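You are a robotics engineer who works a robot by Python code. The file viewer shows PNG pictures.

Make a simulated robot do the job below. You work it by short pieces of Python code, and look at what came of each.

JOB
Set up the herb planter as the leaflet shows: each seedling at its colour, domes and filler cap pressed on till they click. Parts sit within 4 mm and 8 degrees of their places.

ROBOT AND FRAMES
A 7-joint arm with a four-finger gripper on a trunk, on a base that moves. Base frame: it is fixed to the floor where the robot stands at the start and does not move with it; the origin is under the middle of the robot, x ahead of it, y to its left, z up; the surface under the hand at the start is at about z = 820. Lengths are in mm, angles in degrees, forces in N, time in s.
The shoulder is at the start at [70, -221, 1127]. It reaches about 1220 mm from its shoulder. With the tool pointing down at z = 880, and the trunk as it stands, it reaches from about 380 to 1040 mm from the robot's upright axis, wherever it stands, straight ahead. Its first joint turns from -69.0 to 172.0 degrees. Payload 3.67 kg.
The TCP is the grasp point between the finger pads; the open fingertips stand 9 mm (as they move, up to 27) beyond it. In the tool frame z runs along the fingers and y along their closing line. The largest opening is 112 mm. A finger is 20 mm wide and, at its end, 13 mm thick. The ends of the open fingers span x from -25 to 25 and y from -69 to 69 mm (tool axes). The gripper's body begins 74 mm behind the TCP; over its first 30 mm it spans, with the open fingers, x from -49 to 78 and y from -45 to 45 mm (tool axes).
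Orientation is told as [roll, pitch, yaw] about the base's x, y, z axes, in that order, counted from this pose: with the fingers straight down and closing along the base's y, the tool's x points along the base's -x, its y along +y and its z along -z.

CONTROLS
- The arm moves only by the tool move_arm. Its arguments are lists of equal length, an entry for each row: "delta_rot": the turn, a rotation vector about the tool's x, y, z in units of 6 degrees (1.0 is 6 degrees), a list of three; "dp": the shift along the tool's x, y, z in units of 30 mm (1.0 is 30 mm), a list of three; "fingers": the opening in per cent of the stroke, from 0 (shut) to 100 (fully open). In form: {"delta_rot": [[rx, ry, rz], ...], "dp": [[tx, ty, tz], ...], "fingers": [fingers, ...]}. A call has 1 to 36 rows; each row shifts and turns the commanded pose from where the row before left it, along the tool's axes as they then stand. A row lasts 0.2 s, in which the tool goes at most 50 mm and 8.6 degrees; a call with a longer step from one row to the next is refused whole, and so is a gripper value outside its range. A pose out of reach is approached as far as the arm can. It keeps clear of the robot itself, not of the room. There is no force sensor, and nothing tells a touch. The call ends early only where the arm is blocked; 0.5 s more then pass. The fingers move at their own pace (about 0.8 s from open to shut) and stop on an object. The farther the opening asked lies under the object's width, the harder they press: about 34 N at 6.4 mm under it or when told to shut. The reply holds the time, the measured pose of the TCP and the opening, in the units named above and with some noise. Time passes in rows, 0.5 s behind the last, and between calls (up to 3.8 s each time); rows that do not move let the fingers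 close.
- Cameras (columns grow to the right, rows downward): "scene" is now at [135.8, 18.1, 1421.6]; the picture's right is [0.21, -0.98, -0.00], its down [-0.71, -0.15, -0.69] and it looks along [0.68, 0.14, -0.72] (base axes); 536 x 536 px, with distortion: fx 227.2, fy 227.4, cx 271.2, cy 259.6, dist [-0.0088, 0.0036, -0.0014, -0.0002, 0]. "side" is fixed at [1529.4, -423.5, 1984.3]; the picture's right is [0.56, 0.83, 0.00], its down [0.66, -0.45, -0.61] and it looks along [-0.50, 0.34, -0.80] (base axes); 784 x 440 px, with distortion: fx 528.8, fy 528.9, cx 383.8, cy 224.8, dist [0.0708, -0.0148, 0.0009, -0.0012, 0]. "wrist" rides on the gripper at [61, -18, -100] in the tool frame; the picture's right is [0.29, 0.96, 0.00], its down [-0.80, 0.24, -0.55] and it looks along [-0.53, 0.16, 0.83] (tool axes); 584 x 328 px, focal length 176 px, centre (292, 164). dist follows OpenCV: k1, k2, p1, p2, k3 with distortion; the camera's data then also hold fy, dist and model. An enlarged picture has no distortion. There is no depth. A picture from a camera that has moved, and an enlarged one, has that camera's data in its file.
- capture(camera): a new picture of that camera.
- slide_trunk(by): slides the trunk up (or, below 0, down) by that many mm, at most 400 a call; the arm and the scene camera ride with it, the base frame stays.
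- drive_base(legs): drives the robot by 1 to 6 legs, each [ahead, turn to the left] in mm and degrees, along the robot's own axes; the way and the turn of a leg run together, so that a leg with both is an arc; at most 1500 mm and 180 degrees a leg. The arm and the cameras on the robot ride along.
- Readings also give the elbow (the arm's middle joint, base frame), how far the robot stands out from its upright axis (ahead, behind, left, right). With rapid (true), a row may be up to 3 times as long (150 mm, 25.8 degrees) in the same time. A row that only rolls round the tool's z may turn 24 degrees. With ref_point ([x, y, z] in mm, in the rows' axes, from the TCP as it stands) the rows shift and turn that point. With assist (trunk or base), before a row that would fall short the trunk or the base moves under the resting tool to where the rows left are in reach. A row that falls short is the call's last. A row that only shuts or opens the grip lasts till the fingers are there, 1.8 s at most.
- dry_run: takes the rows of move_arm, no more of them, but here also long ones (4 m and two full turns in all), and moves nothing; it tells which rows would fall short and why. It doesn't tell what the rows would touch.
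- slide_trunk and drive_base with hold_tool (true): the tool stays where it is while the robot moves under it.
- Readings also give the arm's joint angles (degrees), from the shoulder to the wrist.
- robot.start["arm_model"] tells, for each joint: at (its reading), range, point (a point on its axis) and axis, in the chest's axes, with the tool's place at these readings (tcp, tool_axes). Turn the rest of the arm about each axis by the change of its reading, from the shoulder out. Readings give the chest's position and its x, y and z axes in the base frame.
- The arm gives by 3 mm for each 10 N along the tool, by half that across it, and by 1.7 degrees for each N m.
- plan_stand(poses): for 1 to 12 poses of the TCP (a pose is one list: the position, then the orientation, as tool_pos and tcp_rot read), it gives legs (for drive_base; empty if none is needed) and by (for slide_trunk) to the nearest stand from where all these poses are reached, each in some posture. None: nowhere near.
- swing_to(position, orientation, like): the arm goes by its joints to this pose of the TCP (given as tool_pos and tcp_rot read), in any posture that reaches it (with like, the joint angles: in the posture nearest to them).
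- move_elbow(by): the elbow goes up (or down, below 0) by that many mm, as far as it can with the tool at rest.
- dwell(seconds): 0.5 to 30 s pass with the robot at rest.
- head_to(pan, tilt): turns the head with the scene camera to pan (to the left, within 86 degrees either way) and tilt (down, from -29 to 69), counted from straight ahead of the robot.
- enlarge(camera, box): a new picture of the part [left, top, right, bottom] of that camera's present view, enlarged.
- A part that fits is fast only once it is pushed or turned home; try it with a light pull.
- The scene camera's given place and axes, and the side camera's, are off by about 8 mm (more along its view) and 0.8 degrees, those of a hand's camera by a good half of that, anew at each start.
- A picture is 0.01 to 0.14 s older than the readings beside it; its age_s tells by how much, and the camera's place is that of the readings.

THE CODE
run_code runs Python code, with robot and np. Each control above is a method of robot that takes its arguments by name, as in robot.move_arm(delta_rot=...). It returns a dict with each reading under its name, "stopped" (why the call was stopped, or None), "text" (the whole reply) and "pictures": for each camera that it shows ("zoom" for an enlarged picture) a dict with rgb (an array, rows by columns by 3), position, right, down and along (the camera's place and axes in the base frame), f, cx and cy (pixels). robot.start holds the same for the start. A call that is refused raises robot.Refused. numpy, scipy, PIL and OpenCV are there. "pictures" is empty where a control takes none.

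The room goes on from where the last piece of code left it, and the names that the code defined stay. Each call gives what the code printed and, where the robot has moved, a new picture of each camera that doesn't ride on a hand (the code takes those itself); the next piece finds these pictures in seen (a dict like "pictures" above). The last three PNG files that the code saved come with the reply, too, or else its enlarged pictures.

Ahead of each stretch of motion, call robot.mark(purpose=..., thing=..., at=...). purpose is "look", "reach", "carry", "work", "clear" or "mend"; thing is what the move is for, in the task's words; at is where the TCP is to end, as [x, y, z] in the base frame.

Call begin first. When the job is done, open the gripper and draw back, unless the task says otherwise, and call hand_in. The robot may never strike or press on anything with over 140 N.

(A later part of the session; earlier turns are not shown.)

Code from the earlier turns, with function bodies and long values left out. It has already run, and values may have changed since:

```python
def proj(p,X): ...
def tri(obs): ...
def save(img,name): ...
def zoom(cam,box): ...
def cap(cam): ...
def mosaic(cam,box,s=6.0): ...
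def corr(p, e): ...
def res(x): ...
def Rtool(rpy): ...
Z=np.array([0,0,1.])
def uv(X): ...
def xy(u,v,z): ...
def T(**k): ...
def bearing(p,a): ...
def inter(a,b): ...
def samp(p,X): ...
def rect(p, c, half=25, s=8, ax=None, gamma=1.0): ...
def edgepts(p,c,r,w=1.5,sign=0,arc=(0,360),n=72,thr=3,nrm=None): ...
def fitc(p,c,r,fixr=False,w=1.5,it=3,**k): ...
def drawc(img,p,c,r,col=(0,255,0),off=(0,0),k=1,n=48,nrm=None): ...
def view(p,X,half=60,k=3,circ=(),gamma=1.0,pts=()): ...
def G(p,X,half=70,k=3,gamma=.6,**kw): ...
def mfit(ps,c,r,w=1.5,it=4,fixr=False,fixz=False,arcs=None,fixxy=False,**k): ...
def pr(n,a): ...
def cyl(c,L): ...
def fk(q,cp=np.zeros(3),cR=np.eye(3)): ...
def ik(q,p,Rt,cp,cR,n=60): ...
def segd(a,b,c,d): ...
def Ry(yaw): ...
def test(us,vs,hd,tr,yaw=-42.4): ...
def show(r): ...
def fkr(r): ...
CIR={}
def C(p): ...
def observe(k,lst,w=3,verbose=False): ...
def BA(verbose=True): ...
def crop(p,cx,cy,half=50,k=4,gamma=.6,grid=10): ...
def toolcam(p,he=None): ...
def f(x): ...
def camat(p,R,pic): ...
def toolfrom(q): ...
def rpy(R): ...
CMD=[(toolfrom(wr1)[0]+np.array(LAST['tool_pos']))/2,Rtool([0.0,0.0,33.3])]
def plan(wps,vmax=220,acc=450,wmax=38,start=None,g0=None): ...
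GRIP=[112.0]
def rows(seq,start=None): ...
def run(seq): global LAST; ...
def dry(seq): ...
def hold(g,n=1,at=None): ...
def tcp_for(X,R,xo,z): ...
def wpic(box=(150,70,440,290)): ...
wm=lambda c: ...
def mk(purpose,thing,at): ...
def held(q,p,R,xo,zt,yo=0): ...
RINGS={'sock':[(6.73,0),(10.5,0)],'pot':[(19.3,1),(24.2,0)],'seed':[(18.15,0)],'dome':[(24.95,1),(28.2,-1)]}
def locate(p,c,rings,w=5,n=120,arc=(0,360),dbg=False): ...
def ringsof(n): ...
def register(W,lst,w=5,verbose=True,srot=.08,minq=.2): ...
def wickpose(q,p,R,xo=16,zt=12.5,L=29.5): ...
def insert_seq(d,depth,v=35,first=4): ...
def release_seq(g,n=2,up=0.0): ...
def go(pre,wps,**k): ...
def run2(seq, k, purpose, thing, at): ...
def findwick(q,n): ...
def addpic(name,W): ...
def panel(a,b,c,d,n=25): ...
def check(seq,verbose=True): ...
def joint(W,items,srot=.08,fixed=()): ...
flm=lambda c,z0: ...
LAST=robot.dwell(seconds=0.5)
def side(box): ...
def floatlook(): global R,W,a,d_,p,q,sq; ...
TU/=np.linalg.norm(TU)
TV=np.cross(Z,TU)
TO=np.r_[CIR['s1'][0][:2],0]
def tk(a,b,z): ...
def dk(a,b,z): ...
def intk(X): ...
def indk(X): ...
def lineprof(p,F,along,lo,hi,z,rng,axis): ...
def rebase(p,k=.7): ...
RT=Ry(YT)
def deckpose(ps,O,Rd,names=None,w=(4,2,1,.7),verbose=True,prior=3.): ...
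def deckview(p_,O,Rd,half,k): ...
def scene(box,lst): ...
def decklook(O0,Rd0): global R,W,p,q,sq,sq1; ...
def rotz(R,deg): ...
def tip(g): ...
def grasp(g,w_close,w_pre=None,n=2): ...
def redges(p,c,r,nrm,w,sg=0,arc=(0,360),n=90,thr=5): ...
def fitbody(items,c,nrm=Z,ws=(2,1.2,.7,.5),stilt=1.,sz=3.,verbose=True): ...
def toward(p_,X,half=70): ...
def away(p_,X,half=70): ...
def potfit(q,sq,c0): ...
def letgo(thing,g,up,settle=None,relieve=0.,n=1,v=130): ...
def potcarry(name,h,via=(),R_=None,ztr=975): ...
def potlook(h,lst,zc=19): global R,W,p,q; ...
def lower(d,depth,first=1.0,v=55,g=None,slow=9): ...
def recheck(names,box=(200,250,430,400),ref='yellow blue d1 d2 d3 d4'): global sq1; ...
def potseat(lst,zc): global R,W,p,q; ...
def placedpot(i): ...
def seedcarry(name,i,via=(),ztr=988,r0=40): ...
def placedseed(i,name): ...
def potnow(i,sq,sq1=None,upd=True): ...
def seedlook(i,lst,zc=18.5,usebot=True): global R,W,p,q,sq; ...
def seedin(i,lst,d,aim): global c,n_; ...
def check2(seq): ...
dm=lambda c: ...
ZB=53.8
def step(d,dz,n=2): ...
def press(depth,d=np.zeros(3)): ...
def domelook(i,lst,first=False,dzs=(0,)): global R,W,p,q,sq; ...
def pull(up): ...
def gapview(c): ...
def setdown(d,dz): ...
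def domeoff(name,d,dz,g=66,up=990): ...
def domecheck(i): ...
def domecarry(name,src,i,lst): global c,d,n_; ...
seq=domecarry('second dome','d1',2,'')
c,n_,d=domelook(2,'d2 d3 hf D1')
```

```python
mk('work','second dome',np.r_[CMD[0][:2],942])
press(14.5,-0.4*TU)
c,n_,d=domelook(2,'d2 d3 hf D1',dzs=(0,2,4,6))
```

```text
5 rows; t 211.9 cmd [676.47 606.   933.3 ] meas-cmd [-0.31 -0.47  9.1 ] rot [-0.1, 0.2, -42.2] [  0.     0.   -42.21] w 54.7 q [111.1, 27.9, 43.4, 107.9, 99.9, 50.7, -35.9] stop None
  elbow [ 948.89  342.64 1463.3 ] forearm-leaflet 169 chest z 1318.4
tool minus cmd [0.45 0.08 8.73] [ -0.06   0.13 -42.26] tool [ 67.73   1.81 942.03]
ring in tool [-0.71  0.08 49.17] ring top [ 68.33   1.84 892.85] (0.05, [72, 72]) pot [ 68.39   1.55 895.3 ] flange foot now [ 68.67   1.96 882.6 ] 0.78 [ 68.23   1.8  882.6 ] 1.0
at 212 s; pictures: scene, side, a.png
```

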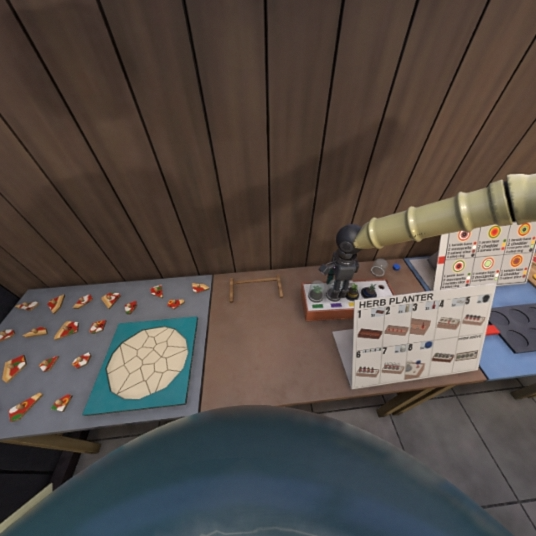

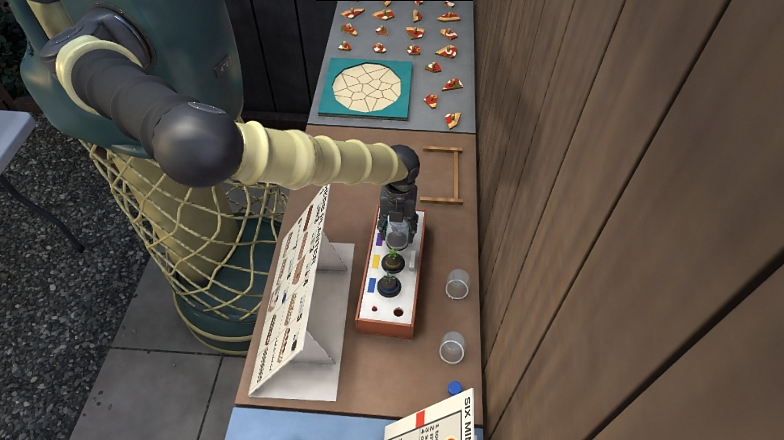

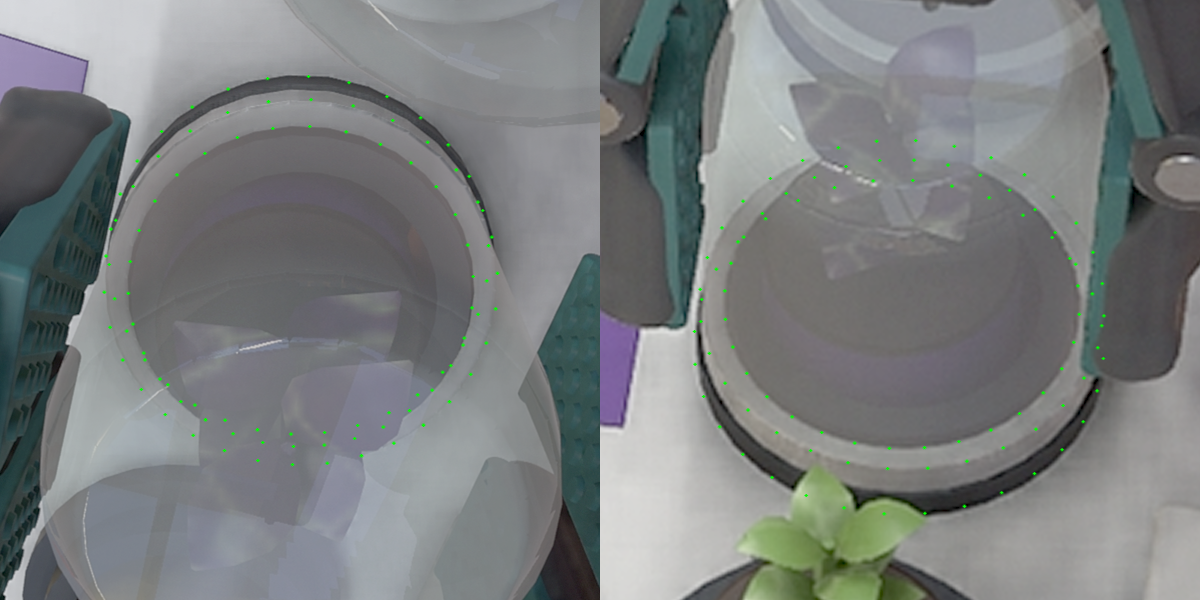

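```python
pull(8.8+4)
c,n_,d=domelook(2,'d2 d3 hf D1',dzs=(0,-2))
gapview(c)
```

```text
3 rows; t 212.9 cmd [676.47 606.   946.1 ] meas-cmd [0.28 0.4  0.3 ] rot [0.0, 0.2, -42.2] [  0.     0.   -42.21] w 54.7 q [111.6, 28.2, 43.4, 108.4, 99.9, 50.8, -35.8] stop None
  elbow [ 949.92  340.12 1465.3 ] forearm-leaflet 171 chest z 1317.7
tool minus cmd [ 0.58  0.46 -0.64] [  0.03   0.18 -42.26] tool [ 67.84   2.19 945.46]
ring in tool [-0.75 -0.03 49.3 ] ring top [ 68.43   2.19 896.16] (0.05, [72, 72]) pot [ 68.39   1.55 895.3 ] flange foot now [ 66.67   2.08 882.6 ] 0.91 [ 68.94   2.35 882.6 ] 1.0
at 213 s; pictures: scene, side, a.png
```

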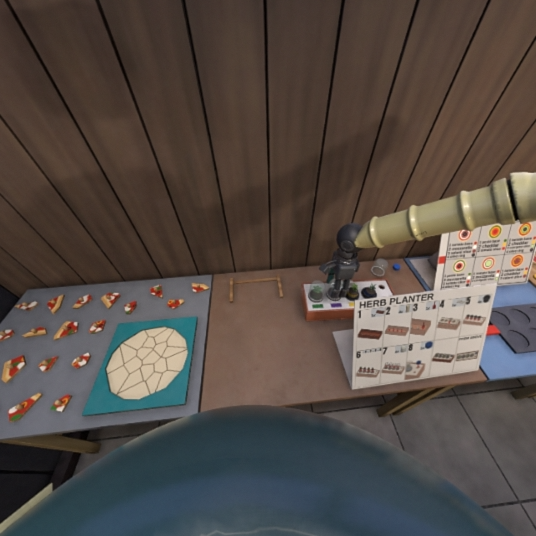

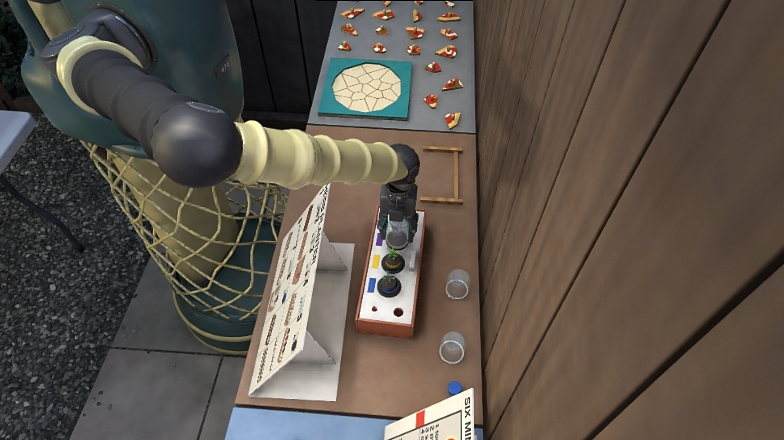

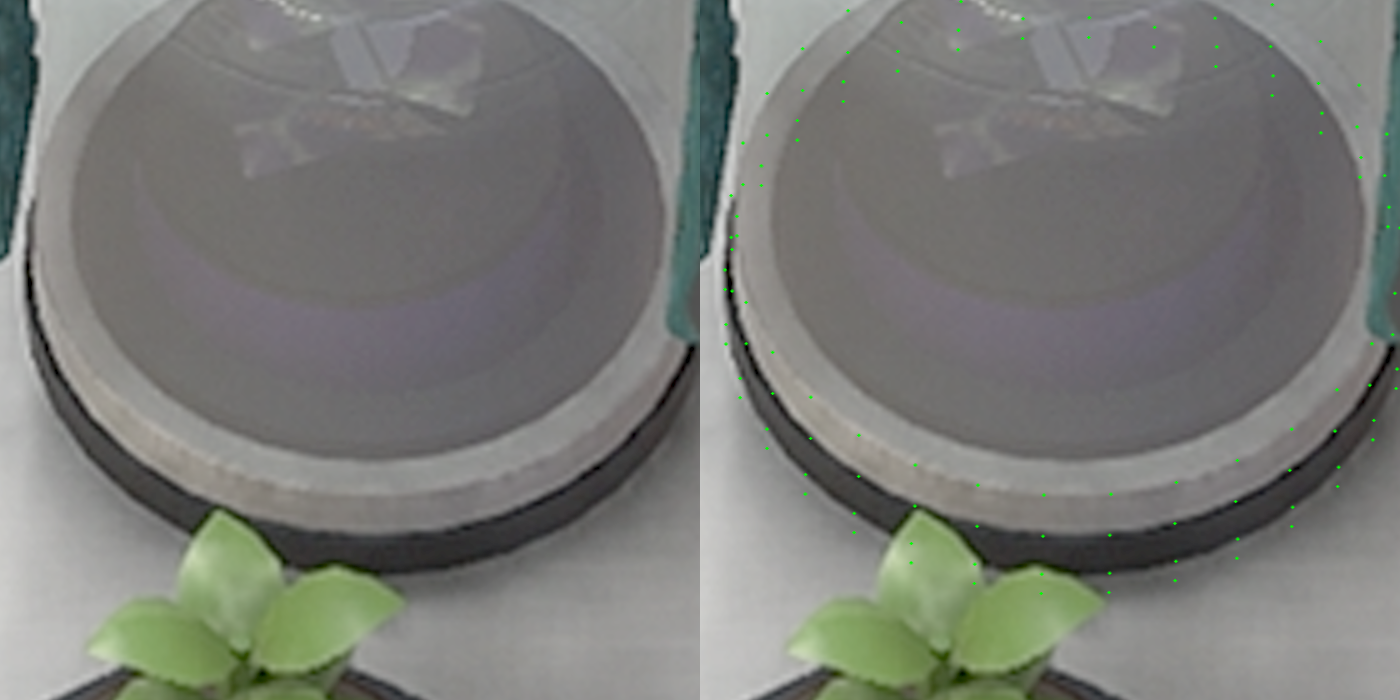

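```python
domeoff('second dome',-0.9*TV-0.2*TU,4.0)
sq=side([330,190,460,330]);sq1=scene([230,250,410,395],'d2 d3 hf')
D2=domecheck(2);domecheck(1)
potnow(3,sq);potnow(4,sq)
print(intk(CIR['p3'][0]),intk(CIR['p4'][0]),CIR['D1'])
print(recheck('d2 d3',ref='d2 d3 hf D1'))
save(np.hstack([view(sq,tk(100,0,890),260,2,gamma=.7),view(sq1,tk(100,0,890),260,2,gamma=.7)]),'a.png')
```

```text
8 rows; t 214.9 cmd [676.22 605.11 990.  ] meas-cmd [ 0.49 -0.42 -0.3 ] rot [0.0, 0.1, -42.2] [  0.     0.   -42.21] w 66.0 q [114.9, 29.4, 44.8, 109.9, 102.6, 53.4, -36.9] stop None
  elbow [ 952.04  325.34 1490.8 ] forearm-leaflet 198 chest z 1317.9
e-e0 [-0.03  0.24 -0.11  0.    0.02  0.02] res [('d2', 0.29, [-0.07, -0.19]), ('d3', 0.66, [-0.2, -0.07]), ('hf', 0.62, [0.2, 0.19])]
dome 2 [ 67.76   0.94 893.42] (0.05, [72, 72]) foot [ 67.77   0.93 882.6 ] 0.83
dome 1 [ -0.     1.41 893.28] (0.1, [63, 72]) foot [  0.33   1.44 882.6 ] 0.65
pot 3 [136.47  -0.04 887.3 ] 0.78 [136.51  -0.01 895.3 ] 0.86 [133.58  -0.39 882.6 ] 0.81
pot 4 [202.94  -1.15 887.3 ] 0.82 [202.93  -1.17 895.3 ] 0.81 [202.87  -1.16 882.6 ] 1.0
[136.2   -0.09 895.3 ] [202.7  -1.2 895.3] [array([857.05,  87.1 , 893.45]), 24.9, 'dset', {}]
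d2 [-0.25 -0.29] 0.24; d3 [-0.12 -0.14] 0.62; 
False
at 215 s; pictures: scene, side
```

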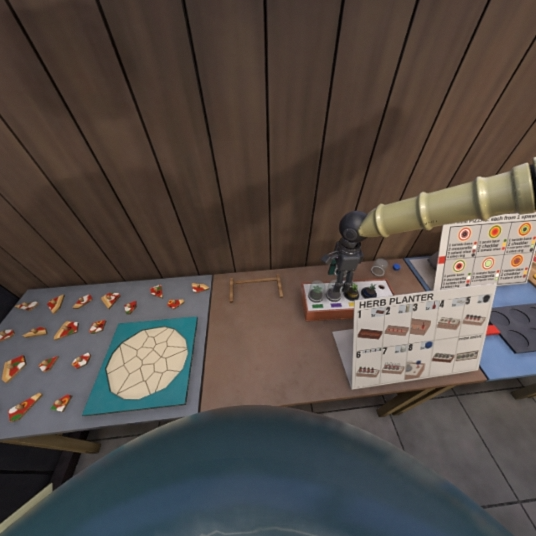

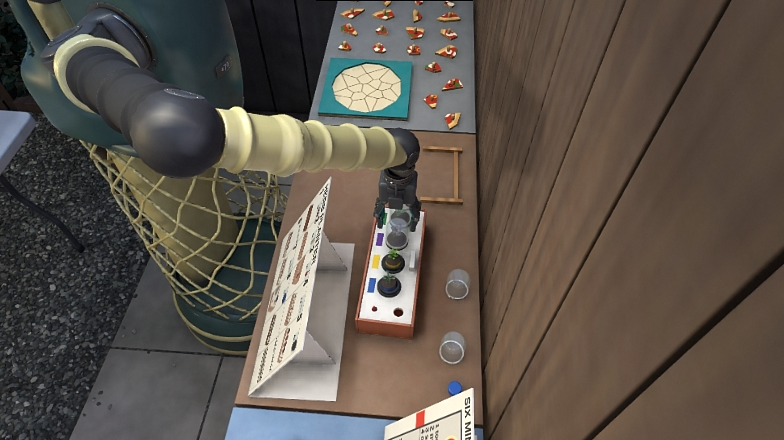

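```python
CIR['D2']=[D2,24.9,'dset',{}]
sq=side([370,230,500,390])
for n in ('d2','d3'):
    a=locate(sq,CIR[n][0],ringsof(n),w=4);print(n,uv(a[0])-uv(CIR[n][0]),a[1],uv(CIR[n][0]))
pg=np.r_[CIR['d2'][0][:2],912]
seq=plan([dict(p=CMD[0]+6*Z+45*TV+10*TU,r=25,g=66),dict(p=pg+50*Z,r=35),dict(p=pg,v=110)])
print(check(seq),check(seq+hold(66,1,(np.r_[pg[:2],873],RT))))
print([intk(s[0]).round(0).tolist() for s in seq])
dry(seq)
save(view(sq,CIR['d2'][0],150,4,gamma=.7),'a.png')
```

```text
d2 [0.02 0.09 0.  ] 0.9791666666666666 [769.48 763.   823.92]
d3 [0.01 0.08 0.  ] 0.9625 [936.53 750.88 823.92]
clear: forearm 149 hand 107 wall 16 q [101.  24.  48.  79. 110.  57. -60.] err 0.0
clear: forearm 144 hand 107 wall 16 q [ 98.  23.  48.  77. 109.  55. -60.] err 0.0
(np.float64(148.78090654171987), np.float64(107.21862564672644), np.float64(15.989020980248483)) (np.float64(143.9415838266354), np.float64(107.21862564672644), np.float64(15.989020980248483))
[[69.0, 8.0, 991.0], [74.0, 31.0, 994.0], [89.0, 65.0, 990.0], [111.0, 99.0, 981.0], [132.0, 132.0, 971.0], [146.0, 155.0, 958.0], [151.0, 162.0, 939.0], [152.0, 163.0, 920.0], [152.0, 163.0, 912.0]]
9 every row is in reach
at 215 s; pictures: scene, side, a.png
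```

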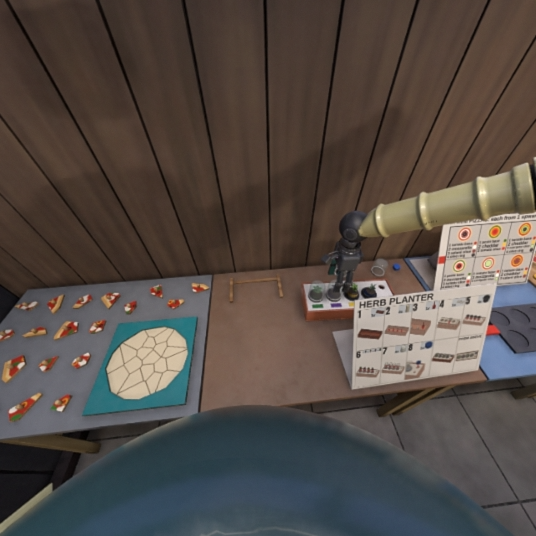

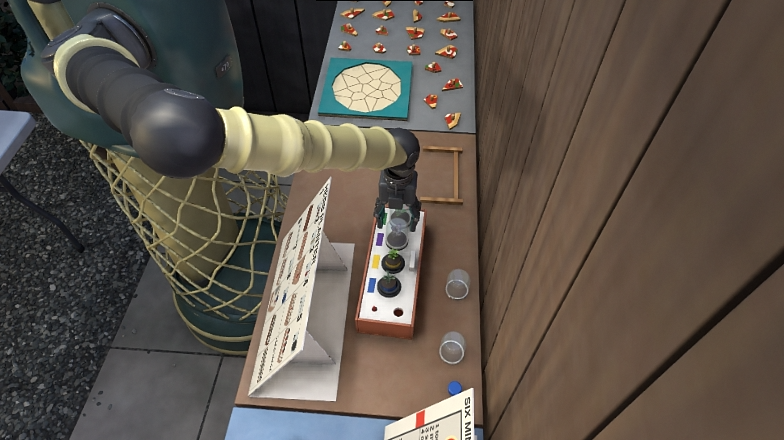

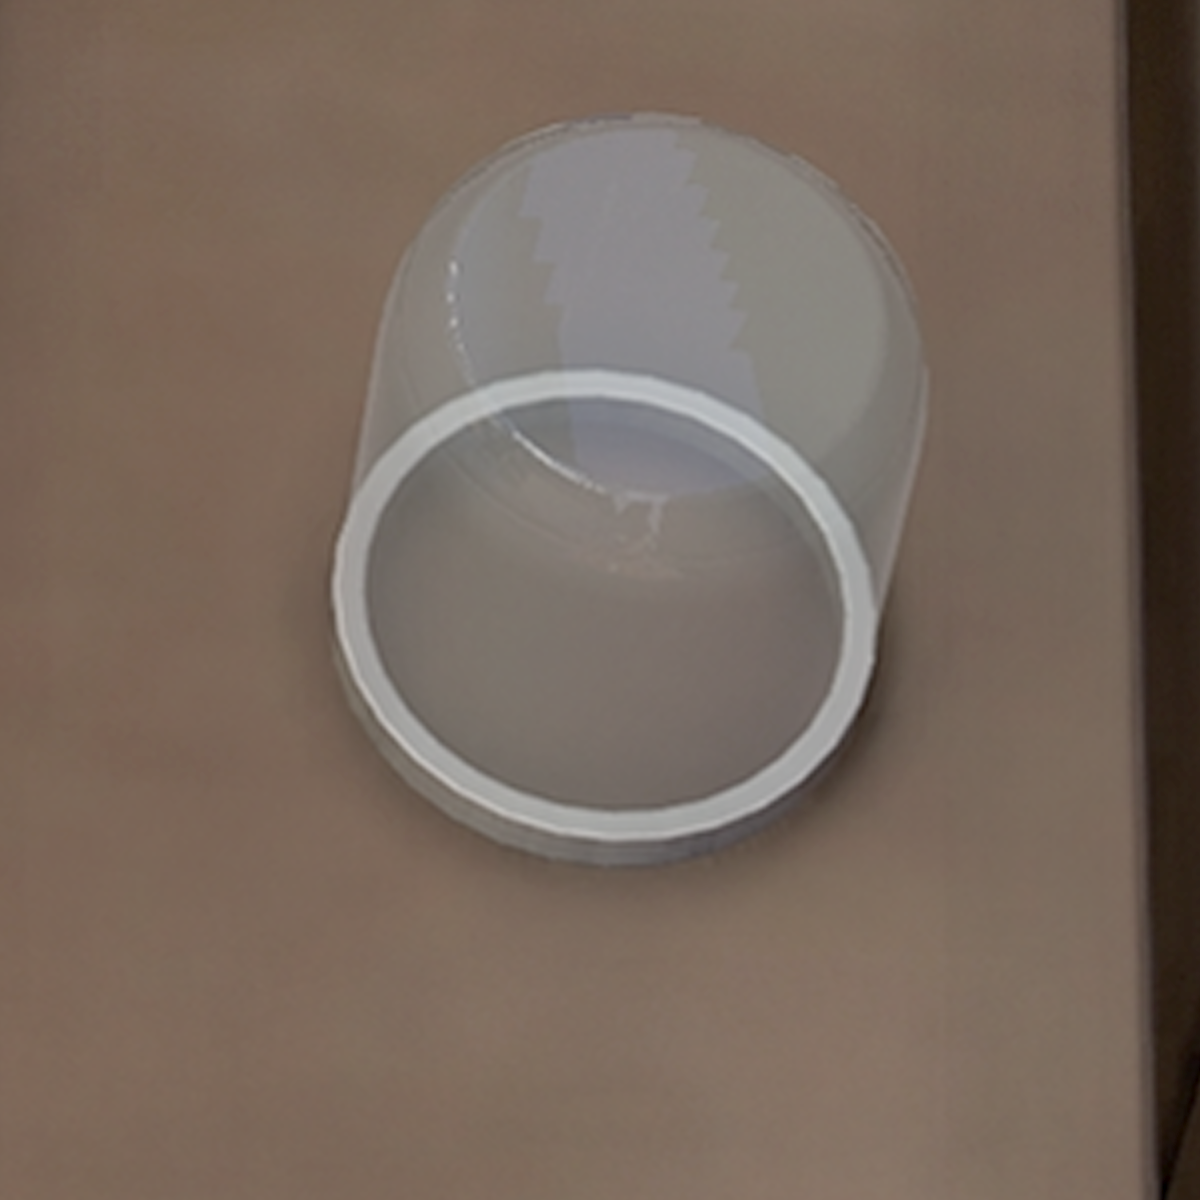

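```python
mk('reach','third dome',np.r_[pg[:2],873])
run(seq+hold(66,1,seq[-1]))
W=wpic((100,20,480,290));q,p,R=register(W,'d2 d3 hf',w=4)
print('tool minus target',uv(p-pg),rpy(R))
save(view(q,CIR['d2'][0],420,1,circ=[(CIR['d2'][0],24.9),(CIR['d2'][0],28.35)],gamma=.7),'a.png')
```

```text
10 rows; t 217.2 cmd [769.48 763.   912.  ] meas-cmd [-0.64 -2.14  2.1 ] rot [-0.1, 0.1, -42.2] [  0.     0.   -42.21] w 66.0 q [100.9, 24.6, 48.9, 79.1, 109.6, 57.1, -59.5] stop None
  elbow [ 925.51  379.7  1385.7 ] forearm-leaflet 212 chest z 1317.9
e-e0 [0.92 0.18 0.51 0.   0.02 0.01] res [('d2', 0.98, [-0.04, -0.03]), ('d3', 0.92, [0.12, -0.07]), ('hf', 1.0, [0.17, 0.22])]
tool [769.78 763.01 912.99] [  0.01   0.06 -42.24] minus cmd [0.3  0.   0.99]
tool minus target [0.3  0.   0.99] [  0.01   0.06 -42.24]
at 217 s; pictures: scene, side, a.png
```

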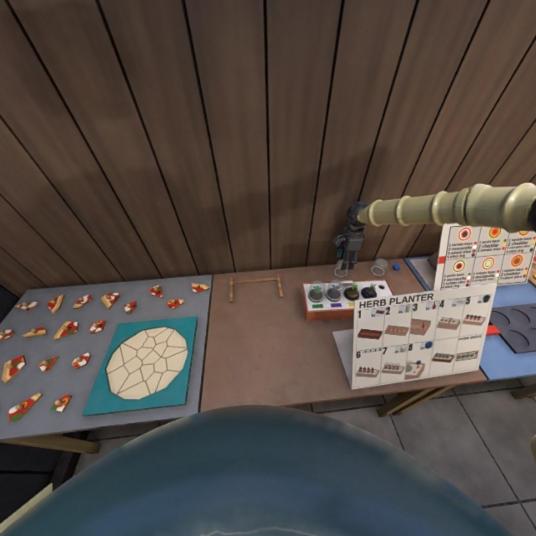

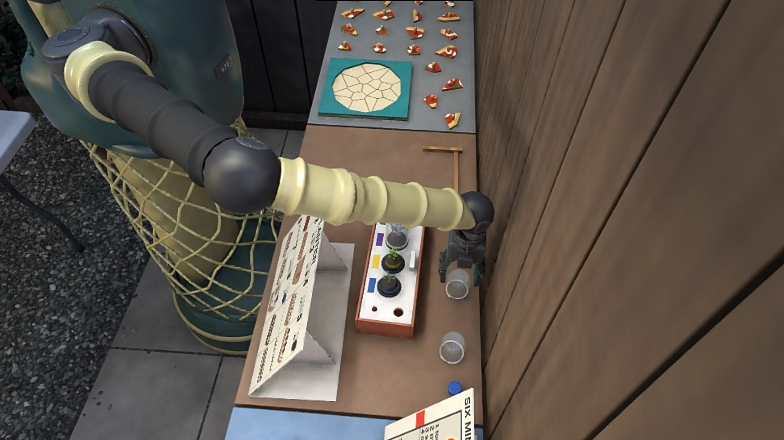

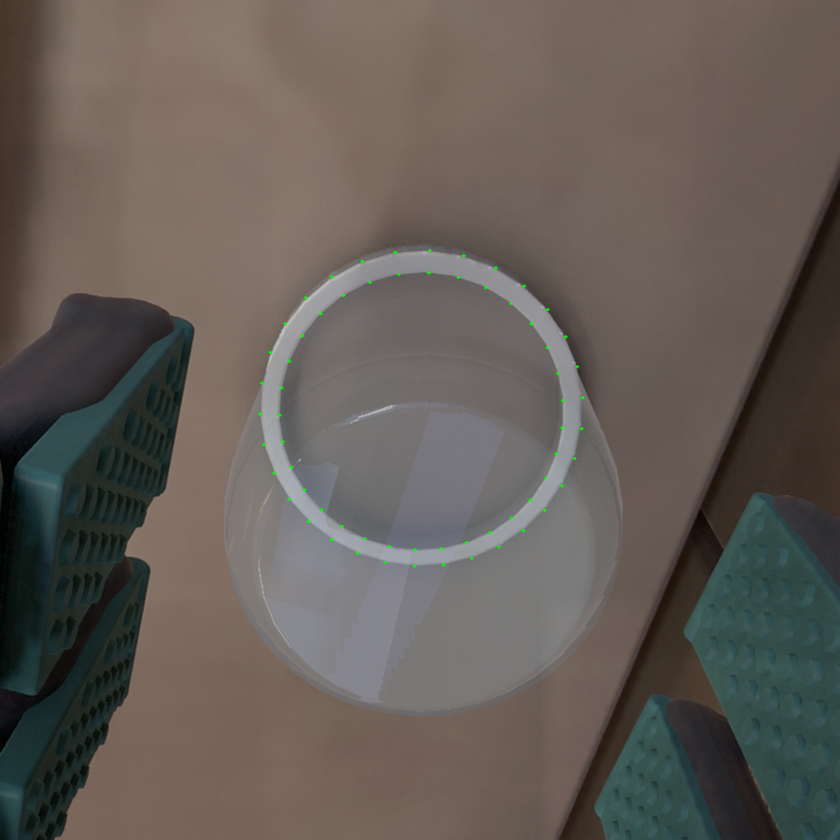

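```python
rebase(p,.4)
CIR['p3'][0]=tk(136.4,-0.05,895.3)
seq=domecarry('third dome','d2',3,'')
print(LAST['width'])
if 53<LAST['width']<56.5:
    run(seq)
    c,n_,d=domelook(3,'d3 hf D1 D2',first=True)
```

```text
6 rows; t 219.3 cmd [769.48 763.   873.  ] meas-cmd [-1.84 -2.09  0.1 ] rot [0.1, 0.0, -42.1] [  0.     0.   -42.21] w 54.5 q [97.8, 23.6, 48.5, 77.1, 108.4, 55.1, -59.5] stop None
  elbow [ 920.63  391.85 1359.5 ] forearm-leaflet 187 chest z 1317.9
clear: forearm 115 hand 98 wall 16 q [112.  35.  43. 107. 100.  53. -43.] err 0.0
[[152.0, 163.0, 828.0], [152.0, 163.0, 854.0], [151.0, 155.0, 892.0], [148.0, 126.0, 922.0], [145.0, 93.0, 950.0], [141.0, 53.0, 966.0], [138.0, 18.0, 968.0], [137.0, 1.0, 963.0], [136.0, -0.0, 945.0], [136.0, -0.0, 928.0], [136.0, -0.0, 918.0], [136.0, -0.0, 908.0], [136.0, -0.0, 901.0], [136.0, -0.0, 901.0]]
54.5
14 rows; t 222.5 cmd [745.39 600.63 955.1 ] meas-cmd [-1.39 -1.71 -0.6 ] rot [0.1, 0.0, -42.2] [  0.     0.   -42.21] w 54.5 q [113.1, 34.3, 41.9, 107.8, 100.5, 52.4, -42.8] stop None
  elbow [ 987.67  299.68 1461.9 ] forearm-leaflet 168 chest z 1315.4
tool minus cmd [ 0.6   0.29 -1.15] [  0.1   -0.02 -42.26] tool [136.98   0.27 953.95]
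ring in tool [-0.16  0.05 47.66] ring top [137.16   0.4  906.28] (0.05, [72, 72]) pot [136.4   -0.05 895.3 ] flange foot now [136.27  -0.03 882.6 ] 0.93 [136.16  -0.01 882.6 ] 1.0
at 222 s; pictures: scene, side, a.png
```

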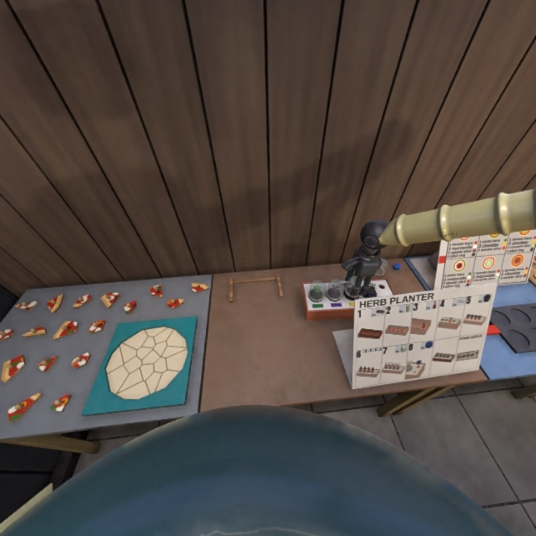

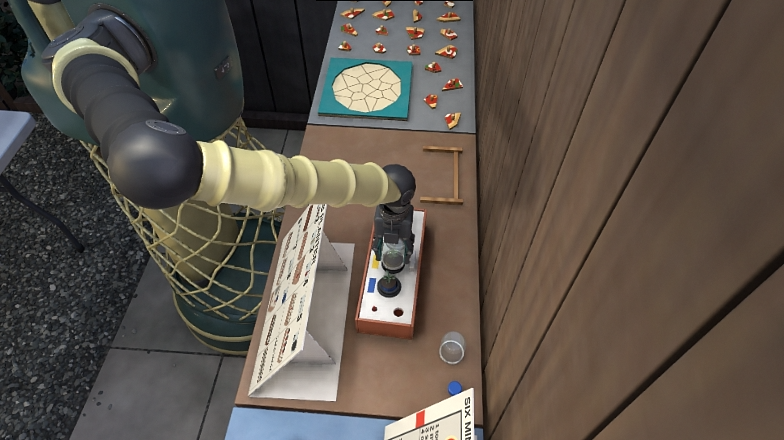

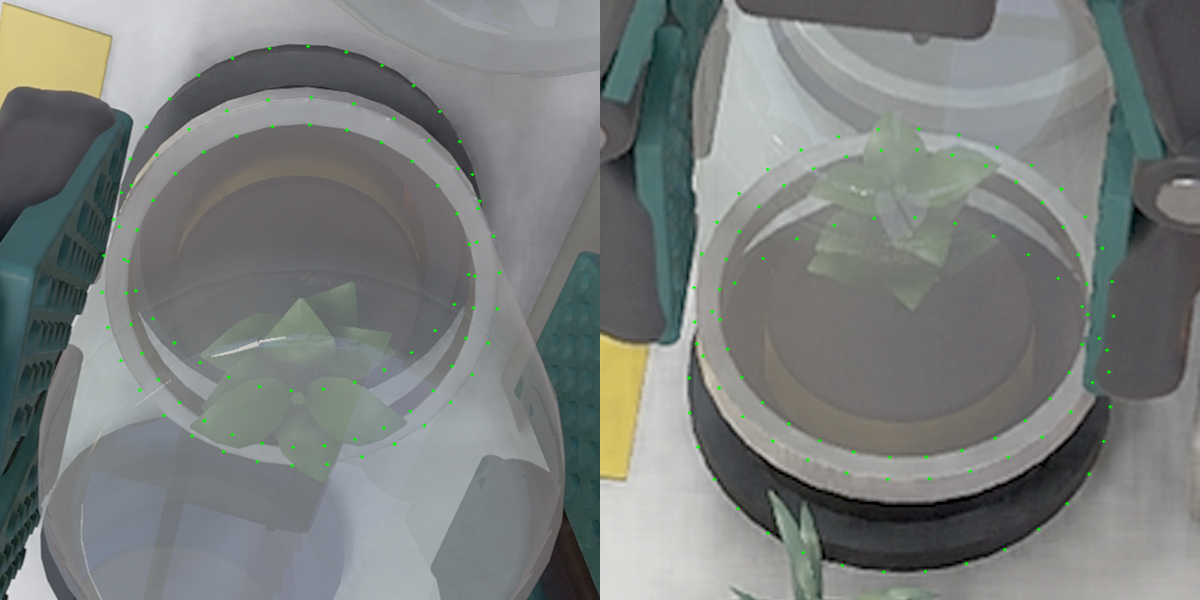

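```python
run(step(.6*(-0.86*TU-0.43*TV),7.0,3))
c,n_,d=domelook(3,'d3 hf D1 D2',dzs=(0,2,4))
```

```text
3 rows; t 223.3 cmd [744.87 600.4  948.1 ] meas-cmd [-0.23 -0.19  1.7 ] rot [0.0, 0.1, -42.1] [  0.     0.   -42.21] w 54.5 q [112.6, 34.2, 41.9, 107.5, 100.4, 52.1, -42.8] stop None
  elbow [ 985.86  299.37 1459.6 ] forearm-leaflet 165 chest z 1315.5
tool minus cmd [1.29 0.78 2.  ] [  0.04   0.09 -42.21] tool [137.13   0.54 950.1 ]
ring in tool [-0.2   0.05 47.78] ring top [137.26   0.63 902.31] (0.05, [72, 72]) pot [136.4   -0.05 895.3 ] flange foot now [136.28  -0.04 882.6 ] 0.93 [136.23  -0.   882.6 ] 1.0
at 223 s; pictures: scene, side, a.png
```

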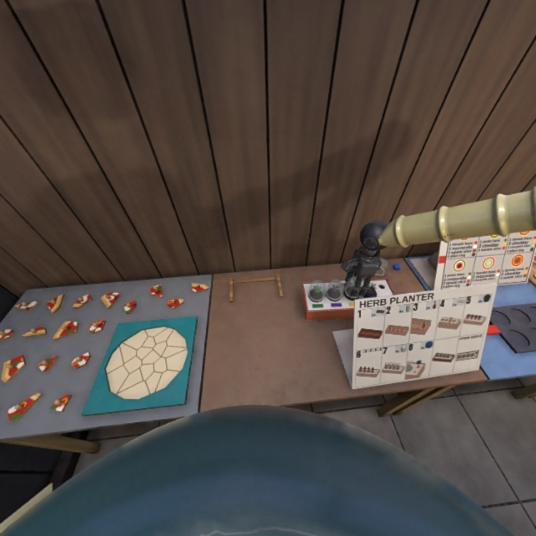

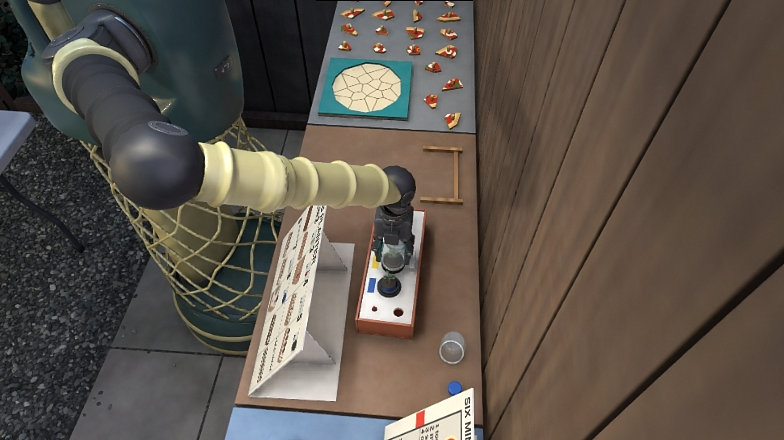

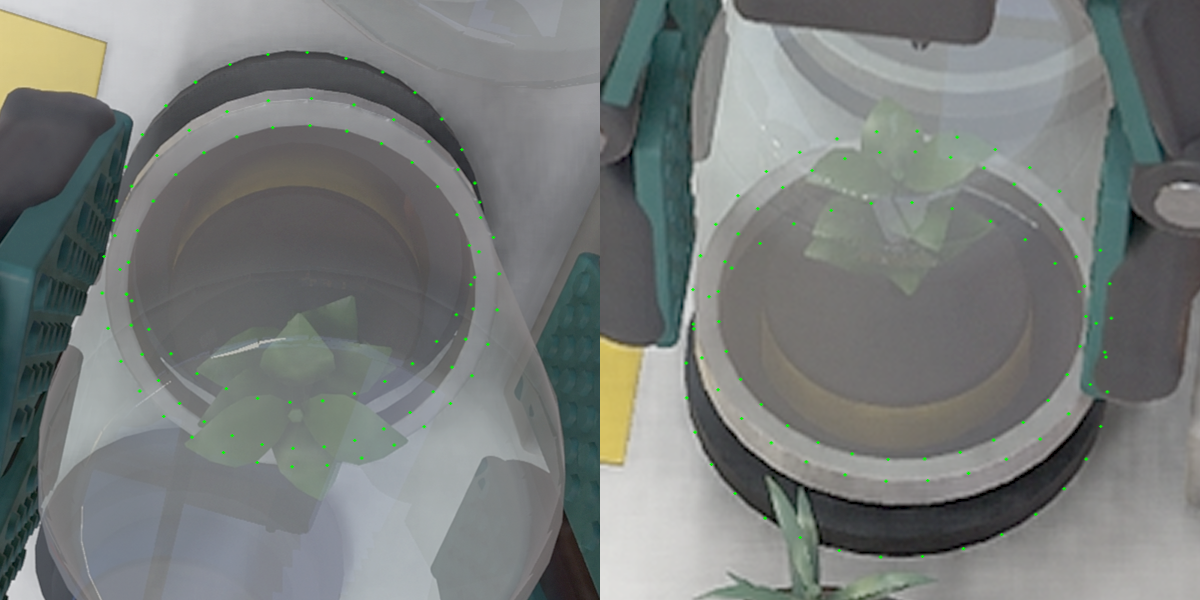

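```python
run(step(.75*(-1.0*TU-0.65*TV),2.8,3))
c,n_,d=domelook(3,'d3 hf D1 D2',dzs=(0,2,4))
```

```text
3 rows; t 224.1 cmd [744.09 599.95 945.3 ] meas-cmd [ 1.31 -0.53  4.1 ] rot [0.2, 0.1, -42.2] [  0.     0.   -42.21] w 54.5 q [112.6, 34.2, 41.8, 107.6, 100.2, 52.0, -42.6] stop None
  elbow [ 985.86  299.37 1459.6 ] forearm-leaflet 164 chest z 1315.6
tool minus cmd [1.15 0.39 3.52] [  0.15   0.08 -42.28] tool [136.26  -0.35 948.82]
ring in tool [-0.16  0.05 47.69] ring top [136.35  -0.17 901.13] (0.05, [72, 72]) pot [136.4   -0.05 895.3 ] flange foot now [135.36  -0.59 882.6 ] 0.92 [135.63  -0.46 882.6 ] 1.0
at 224 s; pictures: scene, side, a.png
```

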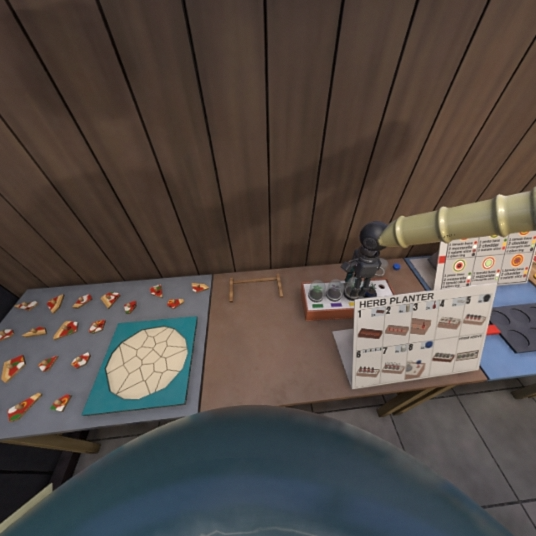

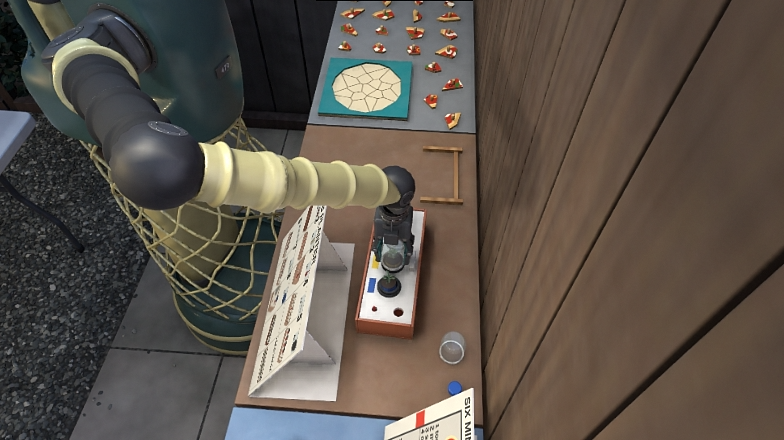

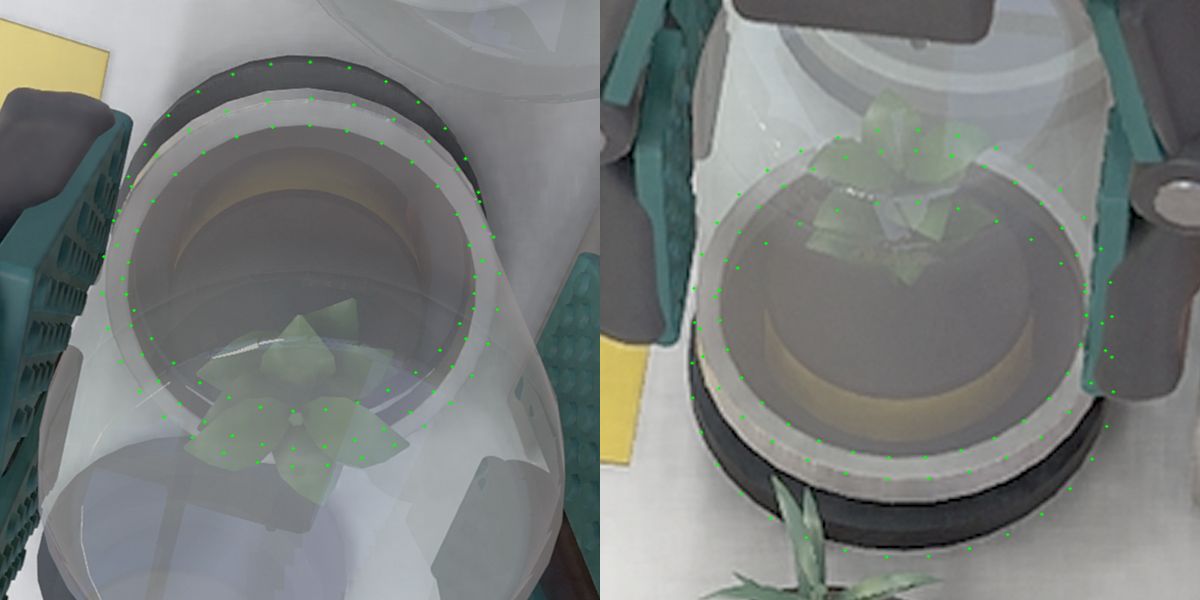

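```python
CIR['p3'][0]=tk(135.5,-0.52,895.3)
t=CMD[0].copy()
run([(t+4*Z,RT,45),(t+5.5*Z+.3*(-0.85*TU-0.35*TV),RT,45)])
c,n_,d=domelook(3,'d3 hf D1 D2',dzs=(0,2,-2))
```

```text
2 rows; t 224.8 cmd [743.83 599.86 950.8 ] meas-cmd [-0.93 -1.96 -1.  ] rot [0.1, 0.0, -42.1] [  0.     0.   -42.21] w 54.5 q [112.8, 34.1, 41.8, 107.9, 100.1, 52.0, -42.3] stop None
  elbow [ 985.81  299.59 1463.7 ] forearm-leaflet 164 chest z 1315.3
tool minus cmd [-0.08 -0.19 -1.91] [  0.1   -0.01 -42.22] tool [134.81  -1.1  948.89]
ring in tool [-0.02  0.18 48.25] ring top [134.84  -0.84 900.64] (0.05, [72, 72]) pot [135.5   -0.52 895.3 ] flange foot now [134.66  -0.51 882.6 ] 0.94 [134.36  -0.61 882.6 ] 1.0
at 225 s; pictures: scene, side, a.png
```

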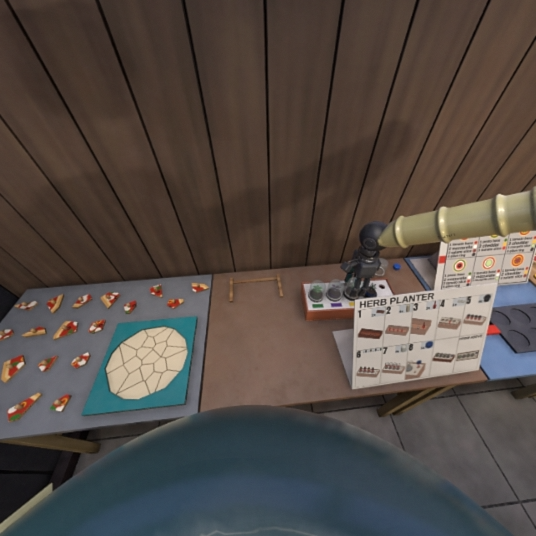

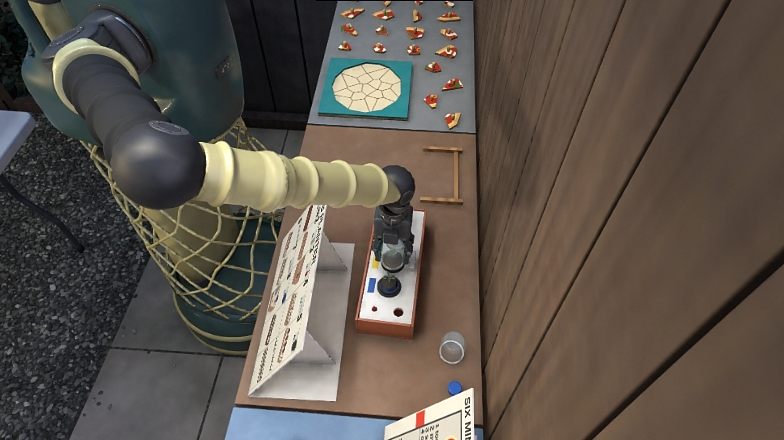

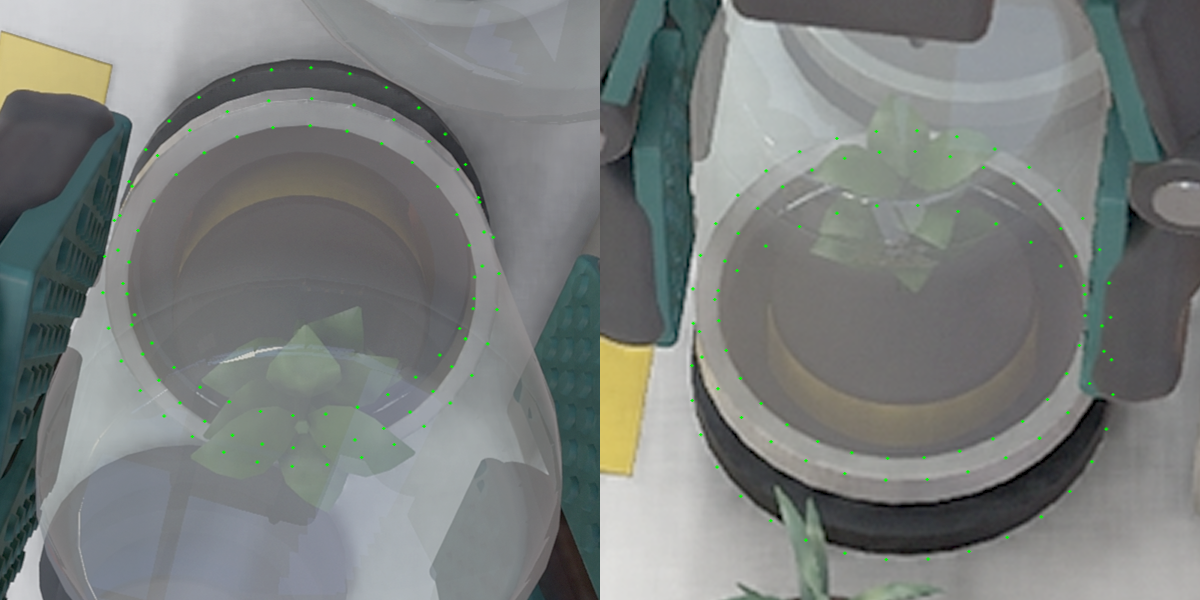

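```python
CIR['p3'][0]=tk(134.5,-0.55,895.3)
mk('work','third dome',np.r_[CMD[0][:2],941.3])
run(step(-0.35*TU,7.5,2))
c,n_,d=domelook(3,'d3 hf D1 D2',dzs=(0,2,4))
```

```text
2 rows; t 225.5 cmd [743.48 599.88 943.3 ] meas-cmd [-0.77  0.31  0.5 ] rot [0.1, 0.0, -42.1] [  0.     0.   -42.21] w 54.5 q [112.3, 33.8, 41.7, 107.6, 99.7, 51.6, -42.0] stop None
  elbow [ 981.7  303.2 1459.7] forearm-leaflet 162 chest z 1315.4
tool minus cmd [-0.5  -0.18 -0.31] [  0.1   -0.02 -42.21] tool [134.04  -1.1  942.99]
ring in tool [ 0.07  0.12 47.85] ring top [133.99  -0.9  895.14] (0.05, [72, 72]) pot [134.5   -0.55 895.3 ] flange foot now [134.42  -0.6  882.6 ] 0.94 [136.1   -0.11 882.6 ] 0.93
at 225 s; pictures: scene, side, a.png
```

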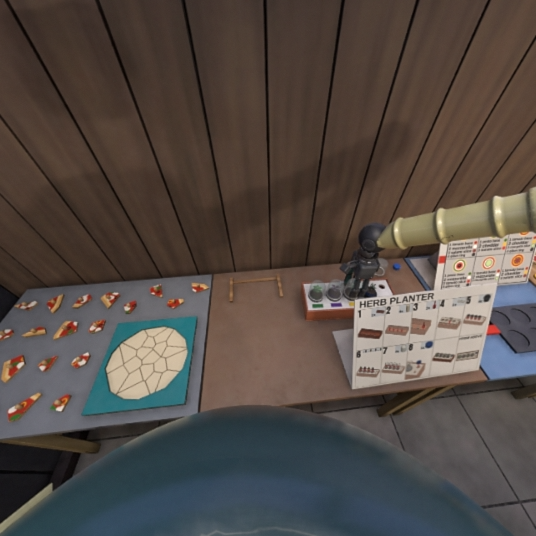

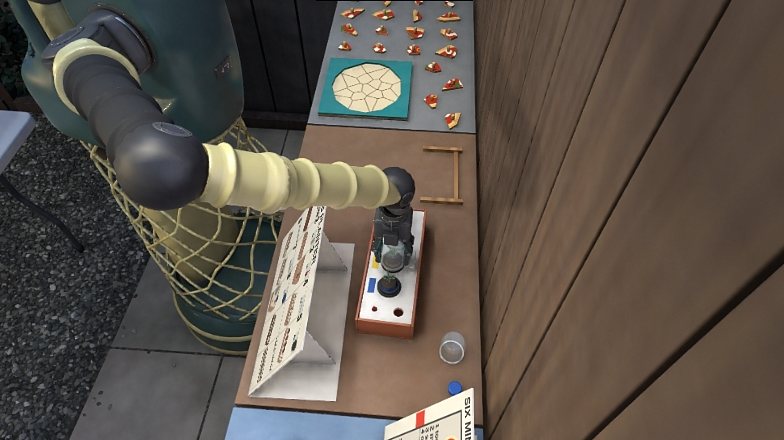

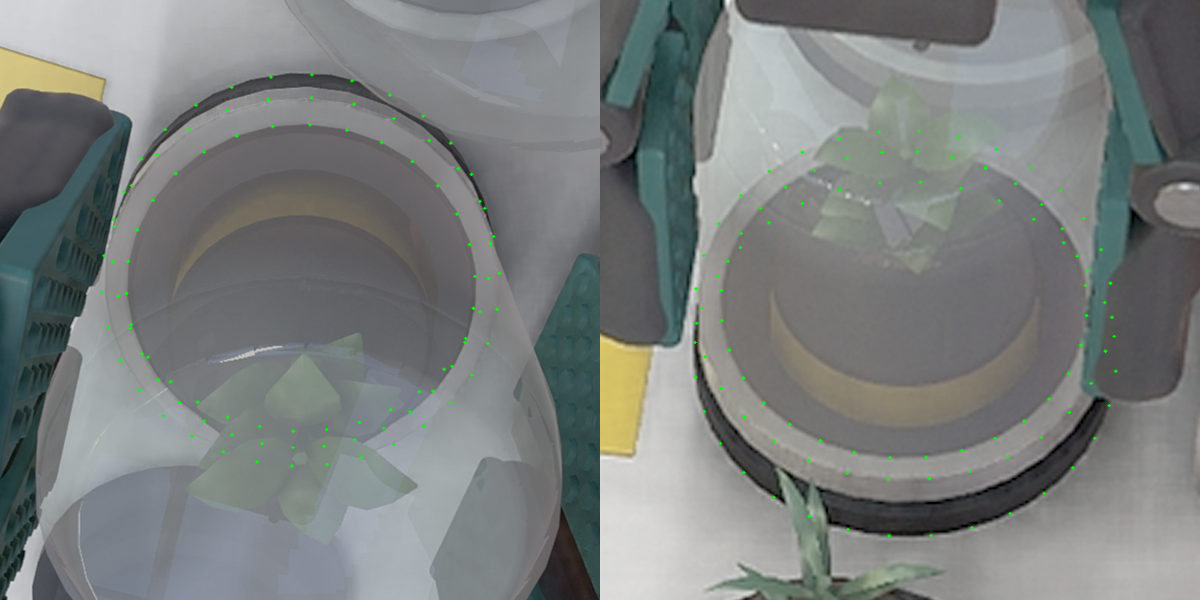

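```python
press(11.2,0.5*TU+0.4*TV)
c,n_,d=domelook(3,'d3 hf D1 D2',dzs=(0,2,4))
```

```text
4 rows; t 226.3 cmd [744.   600.25 932.1 ] meas-cmd [-0.02 -0.19  8.8 ] rot [-0.2, -0.1, -42.3] [  0.     0.   -42.21] w 54.5 q [111.9, 33.6, 41.7, 107.1, 99.9, 51.7, -42.3] stop None
  elbow [ 983.18  307.25 1456.1 ] forearm-leaflet 160 chest z 1315.0
tool minus cmd [-0.27 -0.17  8.9 ] [ -0.16  -0.13 -42.32] tool [134.77  -0.68 941.  ]
ring in tool [ 0.04  0.09 47.74] ring top [134.84  -0.72 893.25] (0.05, [72, 72]) pot [134.5   -0.55 895.3 ] flange foot now [134.82  -0.63 882.6 ] 0.94 [136.61  -0.08 882.6 ] 1.0
at 226 s; pictures: scene, side, a.png
```

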